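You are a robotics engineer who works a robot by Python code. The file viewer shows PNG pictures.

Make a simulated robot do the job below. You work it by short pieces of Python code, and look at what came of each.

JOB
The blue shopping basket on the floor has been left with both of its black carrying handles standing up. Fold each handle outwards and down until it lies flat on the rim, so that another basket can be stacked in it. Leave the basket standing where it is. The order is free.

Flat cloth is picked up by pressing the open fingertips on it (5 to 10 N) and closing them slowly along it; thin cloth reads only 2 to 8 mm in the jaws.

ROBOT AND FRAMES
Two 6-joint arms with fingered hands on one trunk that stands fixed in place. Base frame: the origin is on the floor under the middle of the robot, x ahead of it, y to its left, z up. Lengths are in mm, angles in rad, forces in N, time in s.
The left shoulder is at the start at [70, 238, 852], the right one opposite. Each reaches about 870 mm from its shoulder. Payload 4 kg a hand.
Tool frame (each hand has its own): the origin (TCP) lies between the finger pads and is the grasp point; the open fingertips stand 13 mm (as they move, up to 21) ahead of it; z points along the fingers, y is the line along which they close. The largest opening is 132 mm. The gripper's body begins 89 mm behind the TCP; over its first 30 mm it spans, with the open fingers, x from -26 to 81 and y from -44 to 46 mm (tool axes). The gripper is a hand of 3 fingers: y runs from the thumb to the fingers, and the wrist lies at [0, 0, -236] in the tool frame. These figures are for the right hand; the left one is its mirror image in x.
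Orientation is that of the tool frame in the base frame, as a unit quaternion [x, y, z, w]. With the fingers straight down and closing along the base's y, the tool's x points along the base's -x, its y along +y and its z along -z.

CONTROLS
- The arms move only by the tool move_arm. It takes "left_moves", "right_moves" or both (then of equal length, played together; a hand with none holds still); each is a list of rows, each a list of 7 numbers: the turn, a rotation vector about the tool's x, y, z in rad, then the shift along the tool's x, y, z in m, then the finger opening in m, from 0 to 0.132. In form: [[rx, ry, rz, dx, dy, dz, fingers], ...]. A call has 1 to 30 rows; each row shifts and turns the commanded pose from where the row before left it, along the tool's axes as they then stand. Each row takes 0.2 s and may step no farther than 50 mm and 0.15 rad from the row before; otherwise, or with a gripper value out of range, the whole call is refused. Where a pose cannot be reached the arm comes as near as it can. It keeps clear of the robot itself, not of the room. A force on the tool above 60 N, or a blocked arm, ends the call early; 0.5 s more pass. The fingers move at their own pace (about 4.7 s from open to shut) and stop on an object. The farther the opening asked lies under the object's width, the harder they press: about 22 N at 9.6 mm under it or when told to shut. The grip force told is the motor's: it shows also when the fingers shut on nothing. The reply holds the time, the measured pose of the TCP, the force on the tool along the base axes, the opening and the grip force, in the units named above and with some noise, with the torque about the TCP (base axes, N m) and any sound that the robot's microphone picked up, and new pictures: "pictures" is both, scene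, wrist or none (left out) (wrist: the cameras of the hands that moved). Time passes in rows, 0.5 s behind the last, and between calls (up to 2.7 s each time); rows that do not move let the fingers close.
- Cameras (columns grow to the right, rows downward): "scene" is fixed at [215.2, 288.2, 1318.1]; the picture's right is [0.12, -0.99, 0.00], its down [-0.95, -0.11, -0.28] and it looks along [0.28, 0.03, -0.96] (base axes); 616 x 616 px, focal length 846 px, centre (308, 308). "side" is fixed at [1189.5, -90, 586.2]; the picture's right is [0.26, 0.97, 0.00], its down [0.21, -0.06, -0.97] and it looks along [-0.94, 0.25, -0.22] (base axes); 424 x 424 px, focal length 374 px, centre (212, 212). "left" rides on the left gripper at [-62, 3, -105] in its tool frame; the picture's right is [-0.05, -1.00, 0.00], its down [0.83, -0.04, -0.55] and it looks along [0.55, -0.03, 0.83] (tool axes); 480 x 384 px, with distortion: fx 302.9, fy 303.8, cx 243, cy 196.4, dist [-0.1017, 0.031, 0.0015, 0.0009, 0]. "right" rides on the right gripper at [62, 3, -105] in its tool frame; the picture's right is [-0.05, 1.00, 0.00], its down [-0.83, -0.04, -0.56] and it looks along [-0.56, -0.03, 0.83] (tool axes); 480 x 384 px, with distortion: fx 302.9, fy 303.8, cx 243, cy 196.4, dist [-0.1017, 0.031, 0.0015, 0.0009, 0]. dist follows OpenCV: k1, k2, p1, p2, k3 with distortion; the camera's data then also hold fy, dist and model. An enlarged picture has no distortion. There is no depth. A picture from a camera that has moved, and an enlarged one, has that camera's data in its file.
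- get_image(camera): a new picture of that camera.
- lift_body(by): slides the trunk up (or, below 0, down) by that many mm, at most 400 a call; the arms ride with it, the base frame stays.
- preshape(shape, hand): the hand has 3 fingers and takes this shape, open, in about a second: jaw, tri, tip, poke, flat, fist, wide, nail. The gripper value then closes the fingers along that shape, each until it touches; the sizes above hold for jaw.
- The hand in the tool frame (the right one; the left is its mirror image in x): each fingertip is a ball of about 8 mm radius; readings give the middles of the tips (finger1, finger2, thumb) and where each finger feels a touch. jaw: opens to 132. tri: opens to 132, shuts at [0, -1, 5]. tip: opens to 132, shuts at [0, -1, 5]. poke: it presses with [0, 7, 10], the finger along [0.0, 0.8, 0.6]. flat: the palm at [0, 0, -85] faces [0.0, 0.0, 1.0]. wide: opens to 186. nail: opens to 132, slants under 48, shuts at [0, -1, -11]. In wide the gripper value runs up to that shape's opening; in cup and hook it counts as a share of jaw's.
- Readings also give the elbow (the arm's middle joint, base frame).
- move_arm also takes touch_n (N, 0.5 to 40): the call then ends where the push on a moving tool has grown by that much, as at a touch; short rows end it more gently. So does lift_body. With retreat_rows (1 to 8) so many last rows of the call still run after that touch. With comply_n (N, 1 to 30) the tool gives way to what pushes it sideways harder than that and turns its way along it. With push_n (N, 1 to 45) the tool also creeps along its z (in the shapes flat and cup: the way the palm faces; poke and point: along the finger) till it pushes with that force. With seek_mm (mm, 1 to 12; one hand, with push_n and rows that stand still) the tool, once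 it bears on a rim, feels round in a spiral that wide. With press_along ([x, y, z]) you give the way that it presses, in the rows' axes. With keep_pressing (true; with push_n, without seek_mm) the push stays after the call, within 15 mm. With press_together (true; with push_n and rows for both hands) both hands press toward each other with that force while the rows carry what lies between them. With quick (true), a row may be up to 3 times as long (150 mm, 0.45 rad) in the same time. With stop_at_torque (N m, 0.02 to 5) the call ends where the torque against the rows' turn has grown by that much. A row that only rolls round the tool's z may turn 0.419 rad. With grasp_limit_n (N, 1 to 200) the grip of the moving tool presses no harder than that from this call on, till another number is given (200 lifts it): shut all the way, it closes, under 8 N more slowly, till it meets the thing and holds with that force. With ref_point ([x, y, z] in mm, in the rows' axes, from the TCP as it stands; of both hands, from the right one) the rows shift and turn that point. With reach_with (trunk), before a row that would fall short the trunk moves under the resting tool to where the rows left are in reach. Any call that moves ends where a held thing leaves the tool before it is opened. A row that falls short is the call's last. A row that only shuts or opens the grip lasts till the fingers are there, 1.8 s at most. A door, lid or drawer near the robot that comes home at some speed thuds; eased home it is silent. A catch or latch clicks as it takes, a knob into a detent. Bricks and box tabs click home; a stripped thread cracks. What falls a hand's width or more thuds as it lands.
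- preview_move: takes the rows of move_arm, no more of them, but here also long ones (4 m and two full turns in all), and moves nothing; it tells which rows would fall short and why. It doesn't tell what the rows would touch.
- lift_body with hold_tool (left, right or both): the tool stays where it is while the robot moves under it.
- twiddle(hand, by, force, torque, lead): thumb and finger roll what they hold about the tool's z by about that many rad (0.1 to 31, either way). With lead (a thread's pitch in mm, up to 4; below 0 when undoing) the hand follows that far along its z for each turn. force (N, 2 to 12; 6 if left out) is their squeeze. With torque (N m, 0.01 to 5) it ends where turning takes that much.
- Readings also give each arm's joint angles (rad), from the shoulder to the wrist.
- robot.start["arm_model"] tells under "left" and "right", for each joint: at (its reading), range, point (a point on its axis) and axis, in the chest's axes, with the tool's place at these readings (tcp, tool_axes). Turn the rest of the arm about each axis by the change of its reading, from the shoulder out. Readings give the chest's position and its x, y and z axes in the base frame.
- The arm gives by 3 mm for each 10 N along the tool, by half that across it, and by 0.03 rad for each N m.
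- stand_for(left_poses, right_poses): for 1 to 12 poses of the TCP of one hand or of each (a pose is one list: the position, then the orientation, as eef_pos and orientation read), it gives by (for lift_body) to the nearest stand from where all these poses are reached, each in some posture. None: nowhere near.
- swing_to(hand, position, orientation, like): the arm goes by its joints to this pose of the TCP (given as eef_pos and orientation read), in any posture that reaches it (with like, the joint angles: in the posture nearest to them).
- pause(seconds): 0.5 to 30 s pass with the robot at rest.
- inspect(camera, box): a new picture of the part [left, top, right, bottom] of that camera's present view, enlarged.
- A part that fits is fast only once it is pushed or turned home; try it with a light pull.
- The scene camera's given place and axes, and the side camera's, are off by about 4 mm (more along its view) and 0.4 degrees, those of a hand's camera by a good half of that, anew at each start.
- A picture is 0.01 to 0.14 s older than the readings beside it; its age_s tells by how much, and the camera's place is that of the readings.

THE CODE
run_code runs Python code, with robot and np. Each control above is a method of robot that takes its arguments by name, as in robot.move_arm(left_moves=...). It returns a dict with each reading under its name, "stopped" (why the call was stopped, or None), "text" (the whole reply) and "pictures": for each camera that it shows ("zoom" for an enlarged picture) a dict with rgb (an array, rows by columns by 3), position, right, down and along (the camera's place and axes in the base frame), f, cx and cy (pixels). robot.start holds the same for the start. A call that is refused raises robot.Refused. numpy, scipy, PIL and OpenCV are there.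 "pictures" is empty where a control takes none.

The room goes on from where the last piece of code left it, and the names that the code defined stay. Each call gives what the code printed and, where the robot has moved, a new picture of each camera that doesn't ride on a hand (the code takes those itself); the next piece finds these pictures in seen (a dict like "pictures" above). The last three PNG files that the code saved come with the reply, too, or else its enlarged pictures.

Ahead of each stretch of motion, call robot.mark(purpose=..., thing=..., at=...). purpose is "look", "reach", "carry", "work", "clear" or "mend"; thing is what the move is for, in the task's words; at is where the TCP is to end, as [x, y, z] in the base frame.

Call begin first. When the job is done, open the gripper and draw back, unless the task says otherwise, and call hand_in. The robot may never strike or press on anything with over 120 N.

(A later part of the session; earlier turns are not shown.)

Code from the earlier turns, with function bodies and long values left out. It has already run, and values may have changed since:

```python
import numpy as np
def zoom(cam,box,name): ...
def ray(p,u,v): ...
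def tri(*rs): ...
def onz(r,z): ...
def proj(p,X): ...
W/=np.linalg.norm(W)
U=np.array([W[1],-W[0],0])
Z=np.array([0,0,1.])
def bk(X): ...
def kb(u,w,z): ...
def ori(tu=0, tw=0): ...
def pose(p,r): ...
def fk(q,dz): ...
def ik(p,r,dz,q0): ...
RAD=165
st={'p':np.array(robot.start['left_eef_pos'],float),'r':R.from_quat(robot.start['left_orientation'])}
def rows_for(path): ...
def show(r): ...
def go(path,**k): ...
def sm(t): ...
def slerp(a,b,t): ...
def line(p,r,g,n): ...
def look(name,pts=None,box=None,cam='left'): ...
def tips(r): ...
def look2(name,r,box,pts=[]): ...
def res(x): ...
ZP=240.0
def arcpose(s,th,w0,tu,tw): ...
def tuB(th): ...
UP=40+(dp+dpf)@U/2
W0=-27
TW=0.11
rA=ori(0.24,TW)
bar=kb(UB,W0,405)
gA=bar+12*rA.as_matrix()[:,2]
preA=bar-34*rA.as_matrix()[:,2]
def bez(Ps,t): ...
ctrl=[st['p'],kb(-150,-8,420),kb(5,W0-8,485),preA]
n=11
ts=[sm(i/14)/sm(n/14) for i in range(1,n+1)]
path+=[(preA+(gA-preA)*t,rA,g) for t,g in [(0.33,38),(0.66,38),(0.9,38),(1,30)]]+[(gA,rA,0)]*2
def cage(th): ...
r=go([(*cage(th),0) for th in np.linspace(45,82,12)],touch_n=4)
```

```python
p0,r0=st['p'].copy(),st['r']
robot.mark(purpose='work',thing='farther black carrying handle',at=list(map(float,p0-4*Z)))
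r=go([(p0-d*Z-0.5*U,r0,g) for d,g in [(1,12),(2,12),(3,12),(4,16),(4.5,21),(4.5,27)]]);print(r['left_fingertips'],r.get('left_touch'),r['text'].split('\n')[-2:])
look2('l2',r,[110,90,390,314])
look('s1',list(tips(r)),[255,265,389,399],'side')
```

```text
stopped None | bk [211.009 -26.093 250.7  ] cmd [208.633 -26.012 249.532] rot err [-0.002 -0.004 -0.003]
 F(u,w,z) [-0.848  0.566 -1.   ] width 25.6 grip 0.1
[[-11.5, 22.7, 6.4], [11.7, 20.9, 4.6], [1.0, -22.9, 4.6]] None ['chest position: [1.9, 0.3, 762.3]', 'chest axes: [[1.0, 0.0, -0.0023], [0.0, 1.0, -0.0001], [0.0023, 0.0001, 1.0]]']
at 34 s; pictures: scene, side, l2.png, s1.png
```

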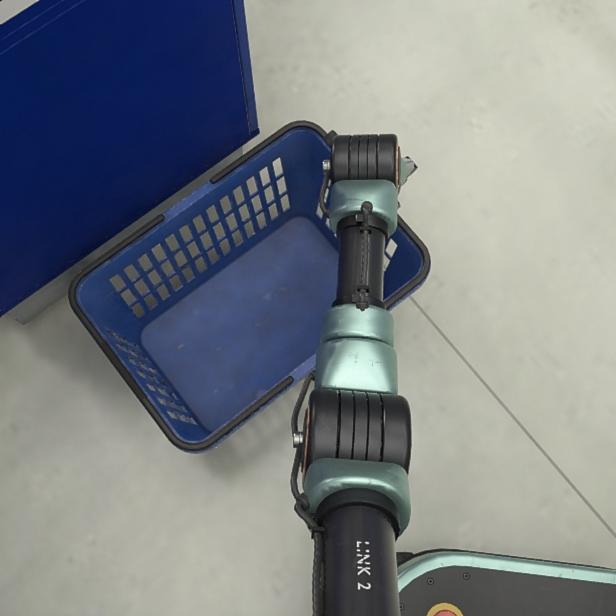

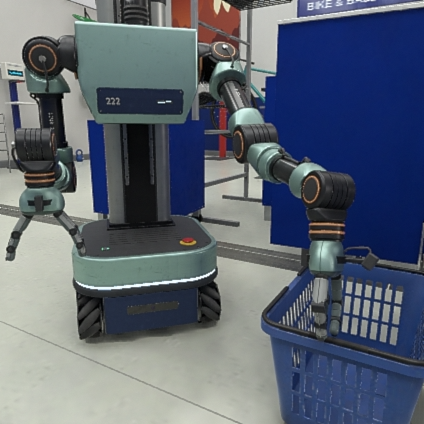

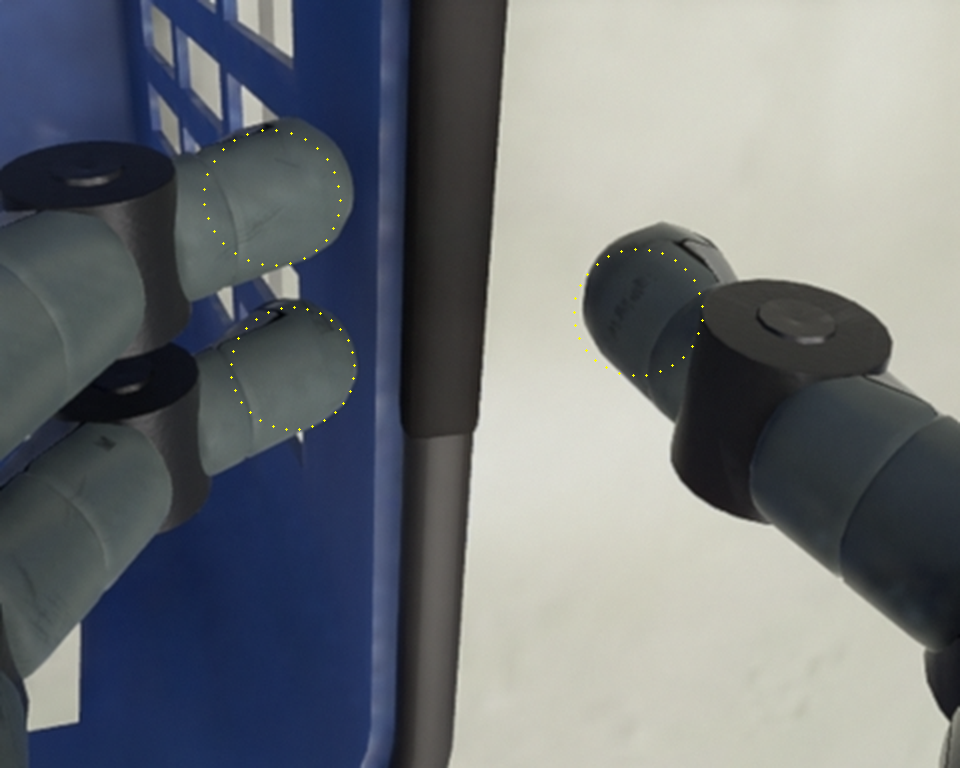

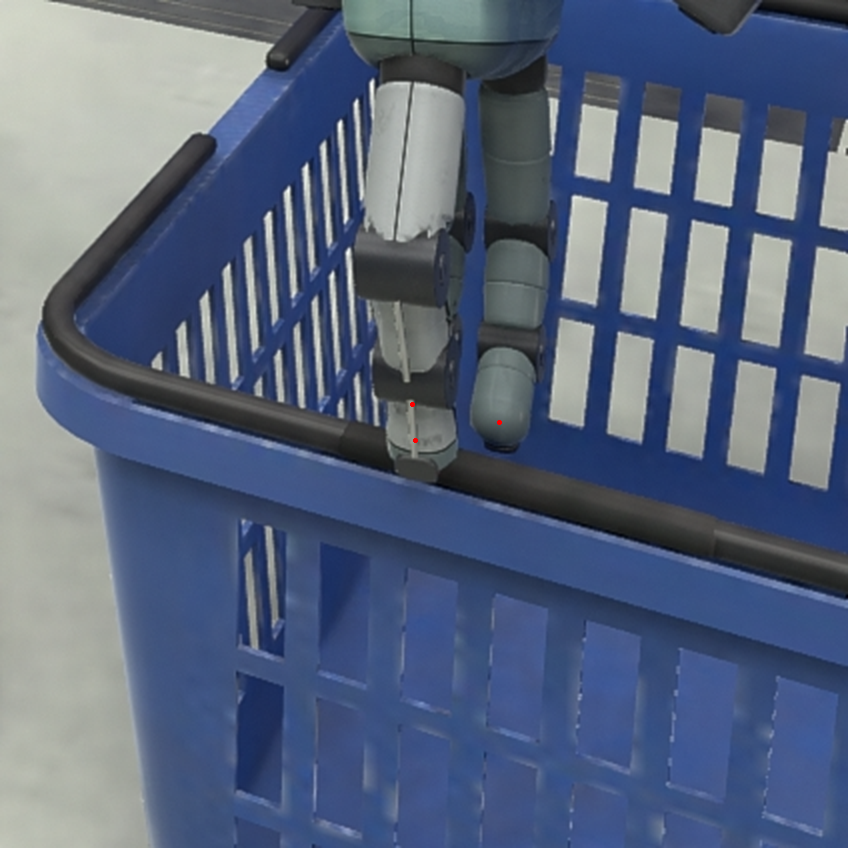

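```python
pe=st['p']-170*st['r'].as_matrix()[:,2]-25*W
path=line(pe,st['r'],100,11)
pv=robot.preview_move(left_moves=rows_for(path))['text'];print(pv)
if pv.startswith('every row'):
    robot.mark(purpose='clear',thing='blue shopping basket',at=list(map(float,pe)))
    r=go(path)
    look('f1',None,[244,230,424,410],'side')
    look('f2',None,[55,90,445,480],'scene')
    look('f3')
```

```text
every row is in reach
left fingertips at the last pose, as now bent (base frame): [[613.0, 271.0, 402.0], [597.0, 253.0, 400.0], [635.0, 232.0, 414.0]]
stopped None | bk [158.363 -69.747 411.7  ] cmd [161.035 -69.674 411.662] rot err [-0.002 -0.004 -0.003]
 F(u,w,z) [ 0.565 -0.283 -0.2  ] width 97.4 grip 0.1
at 37 s; pictures: scene, side, f1.png, f2.png, f3.png
```

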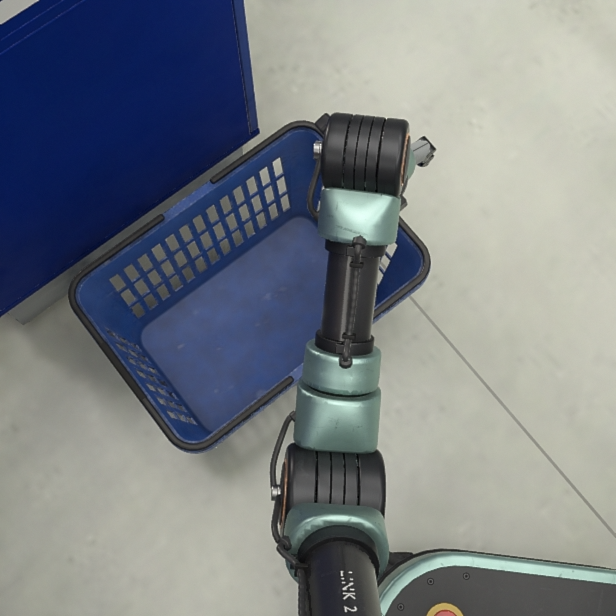

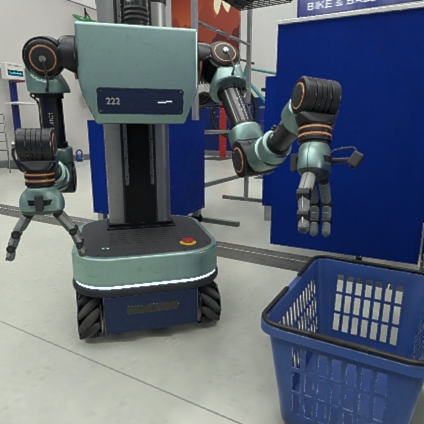

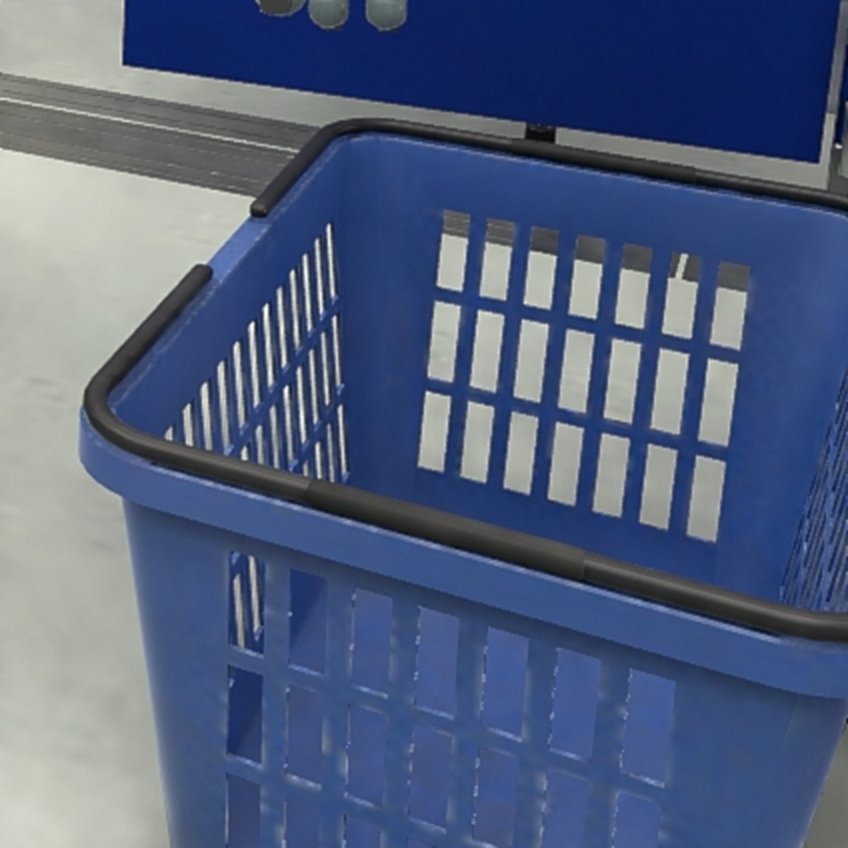

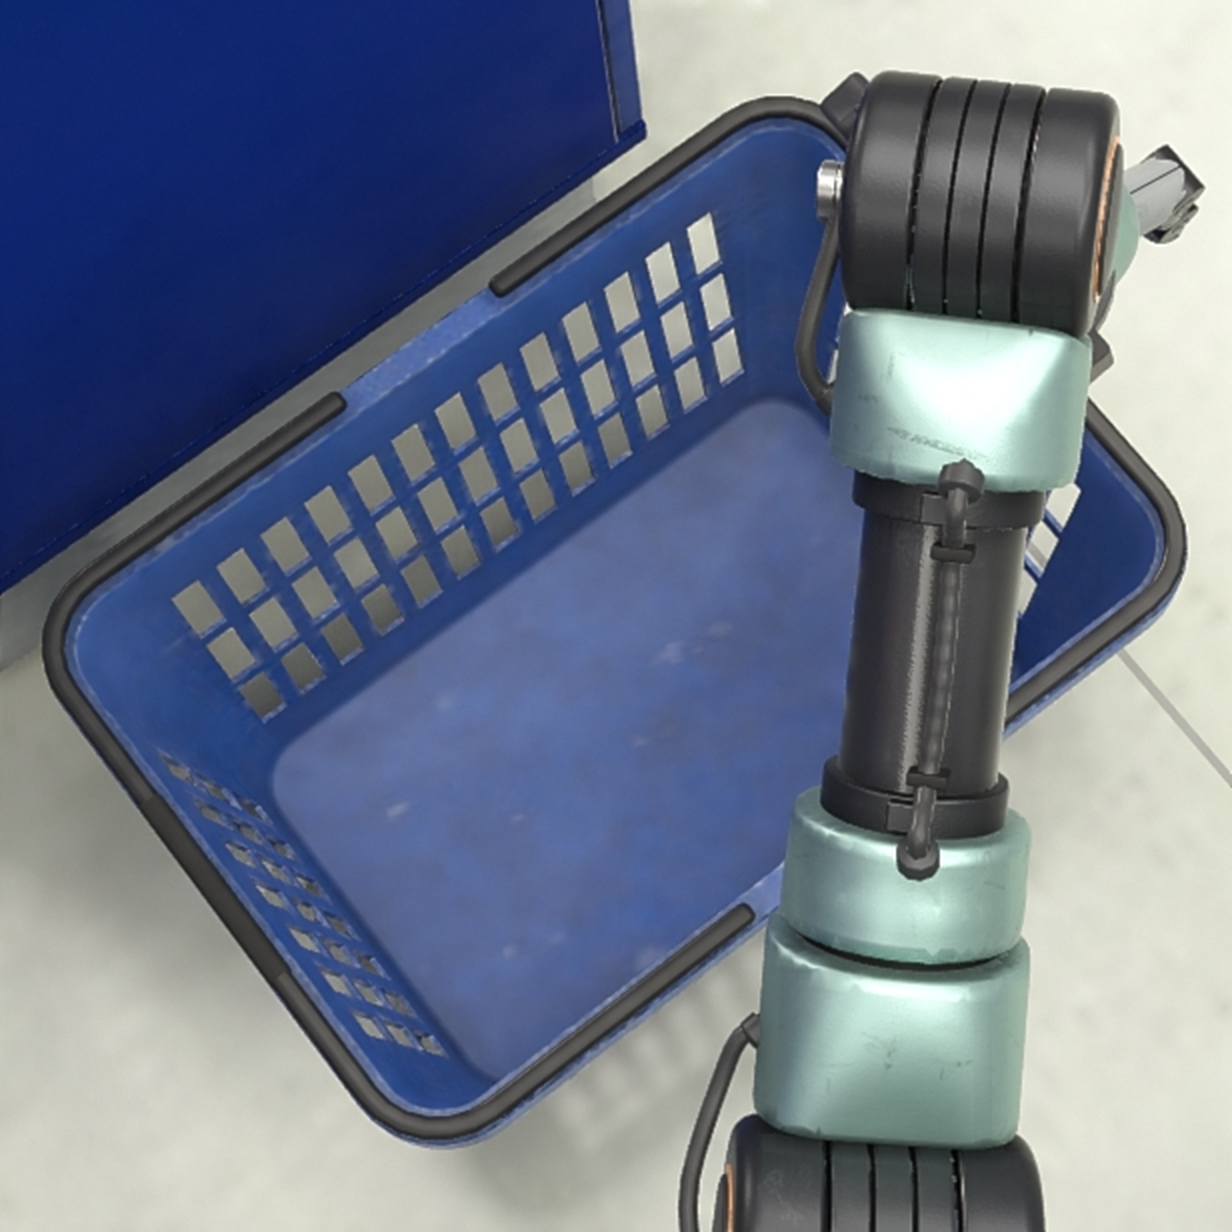

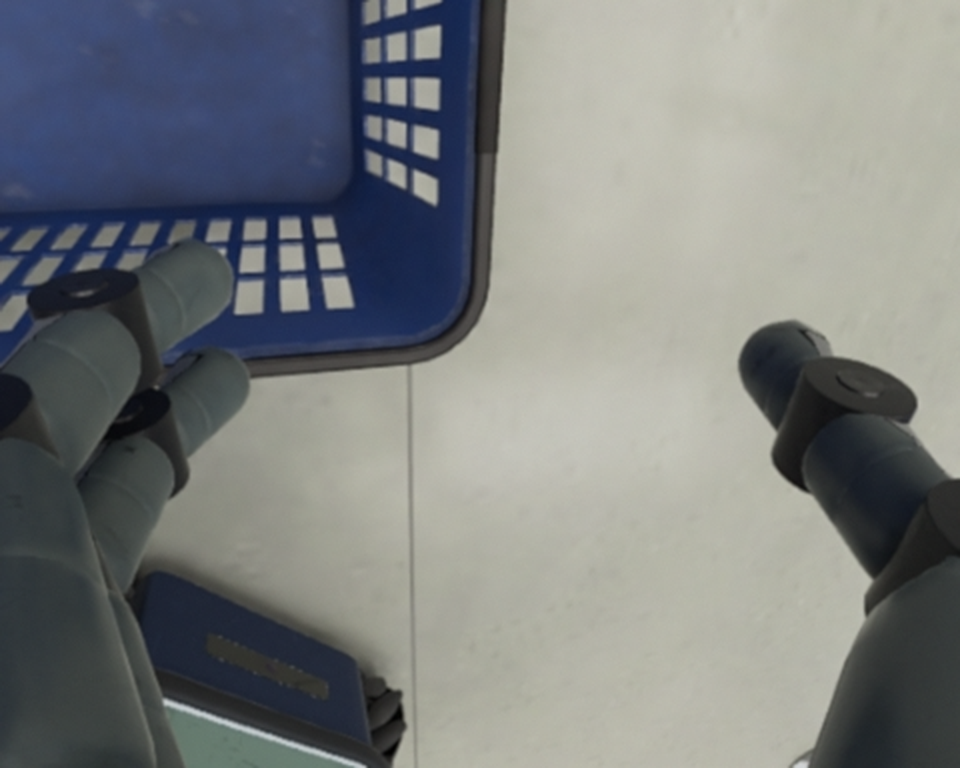

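Request:
hand_in()

```text
Handed in.
```

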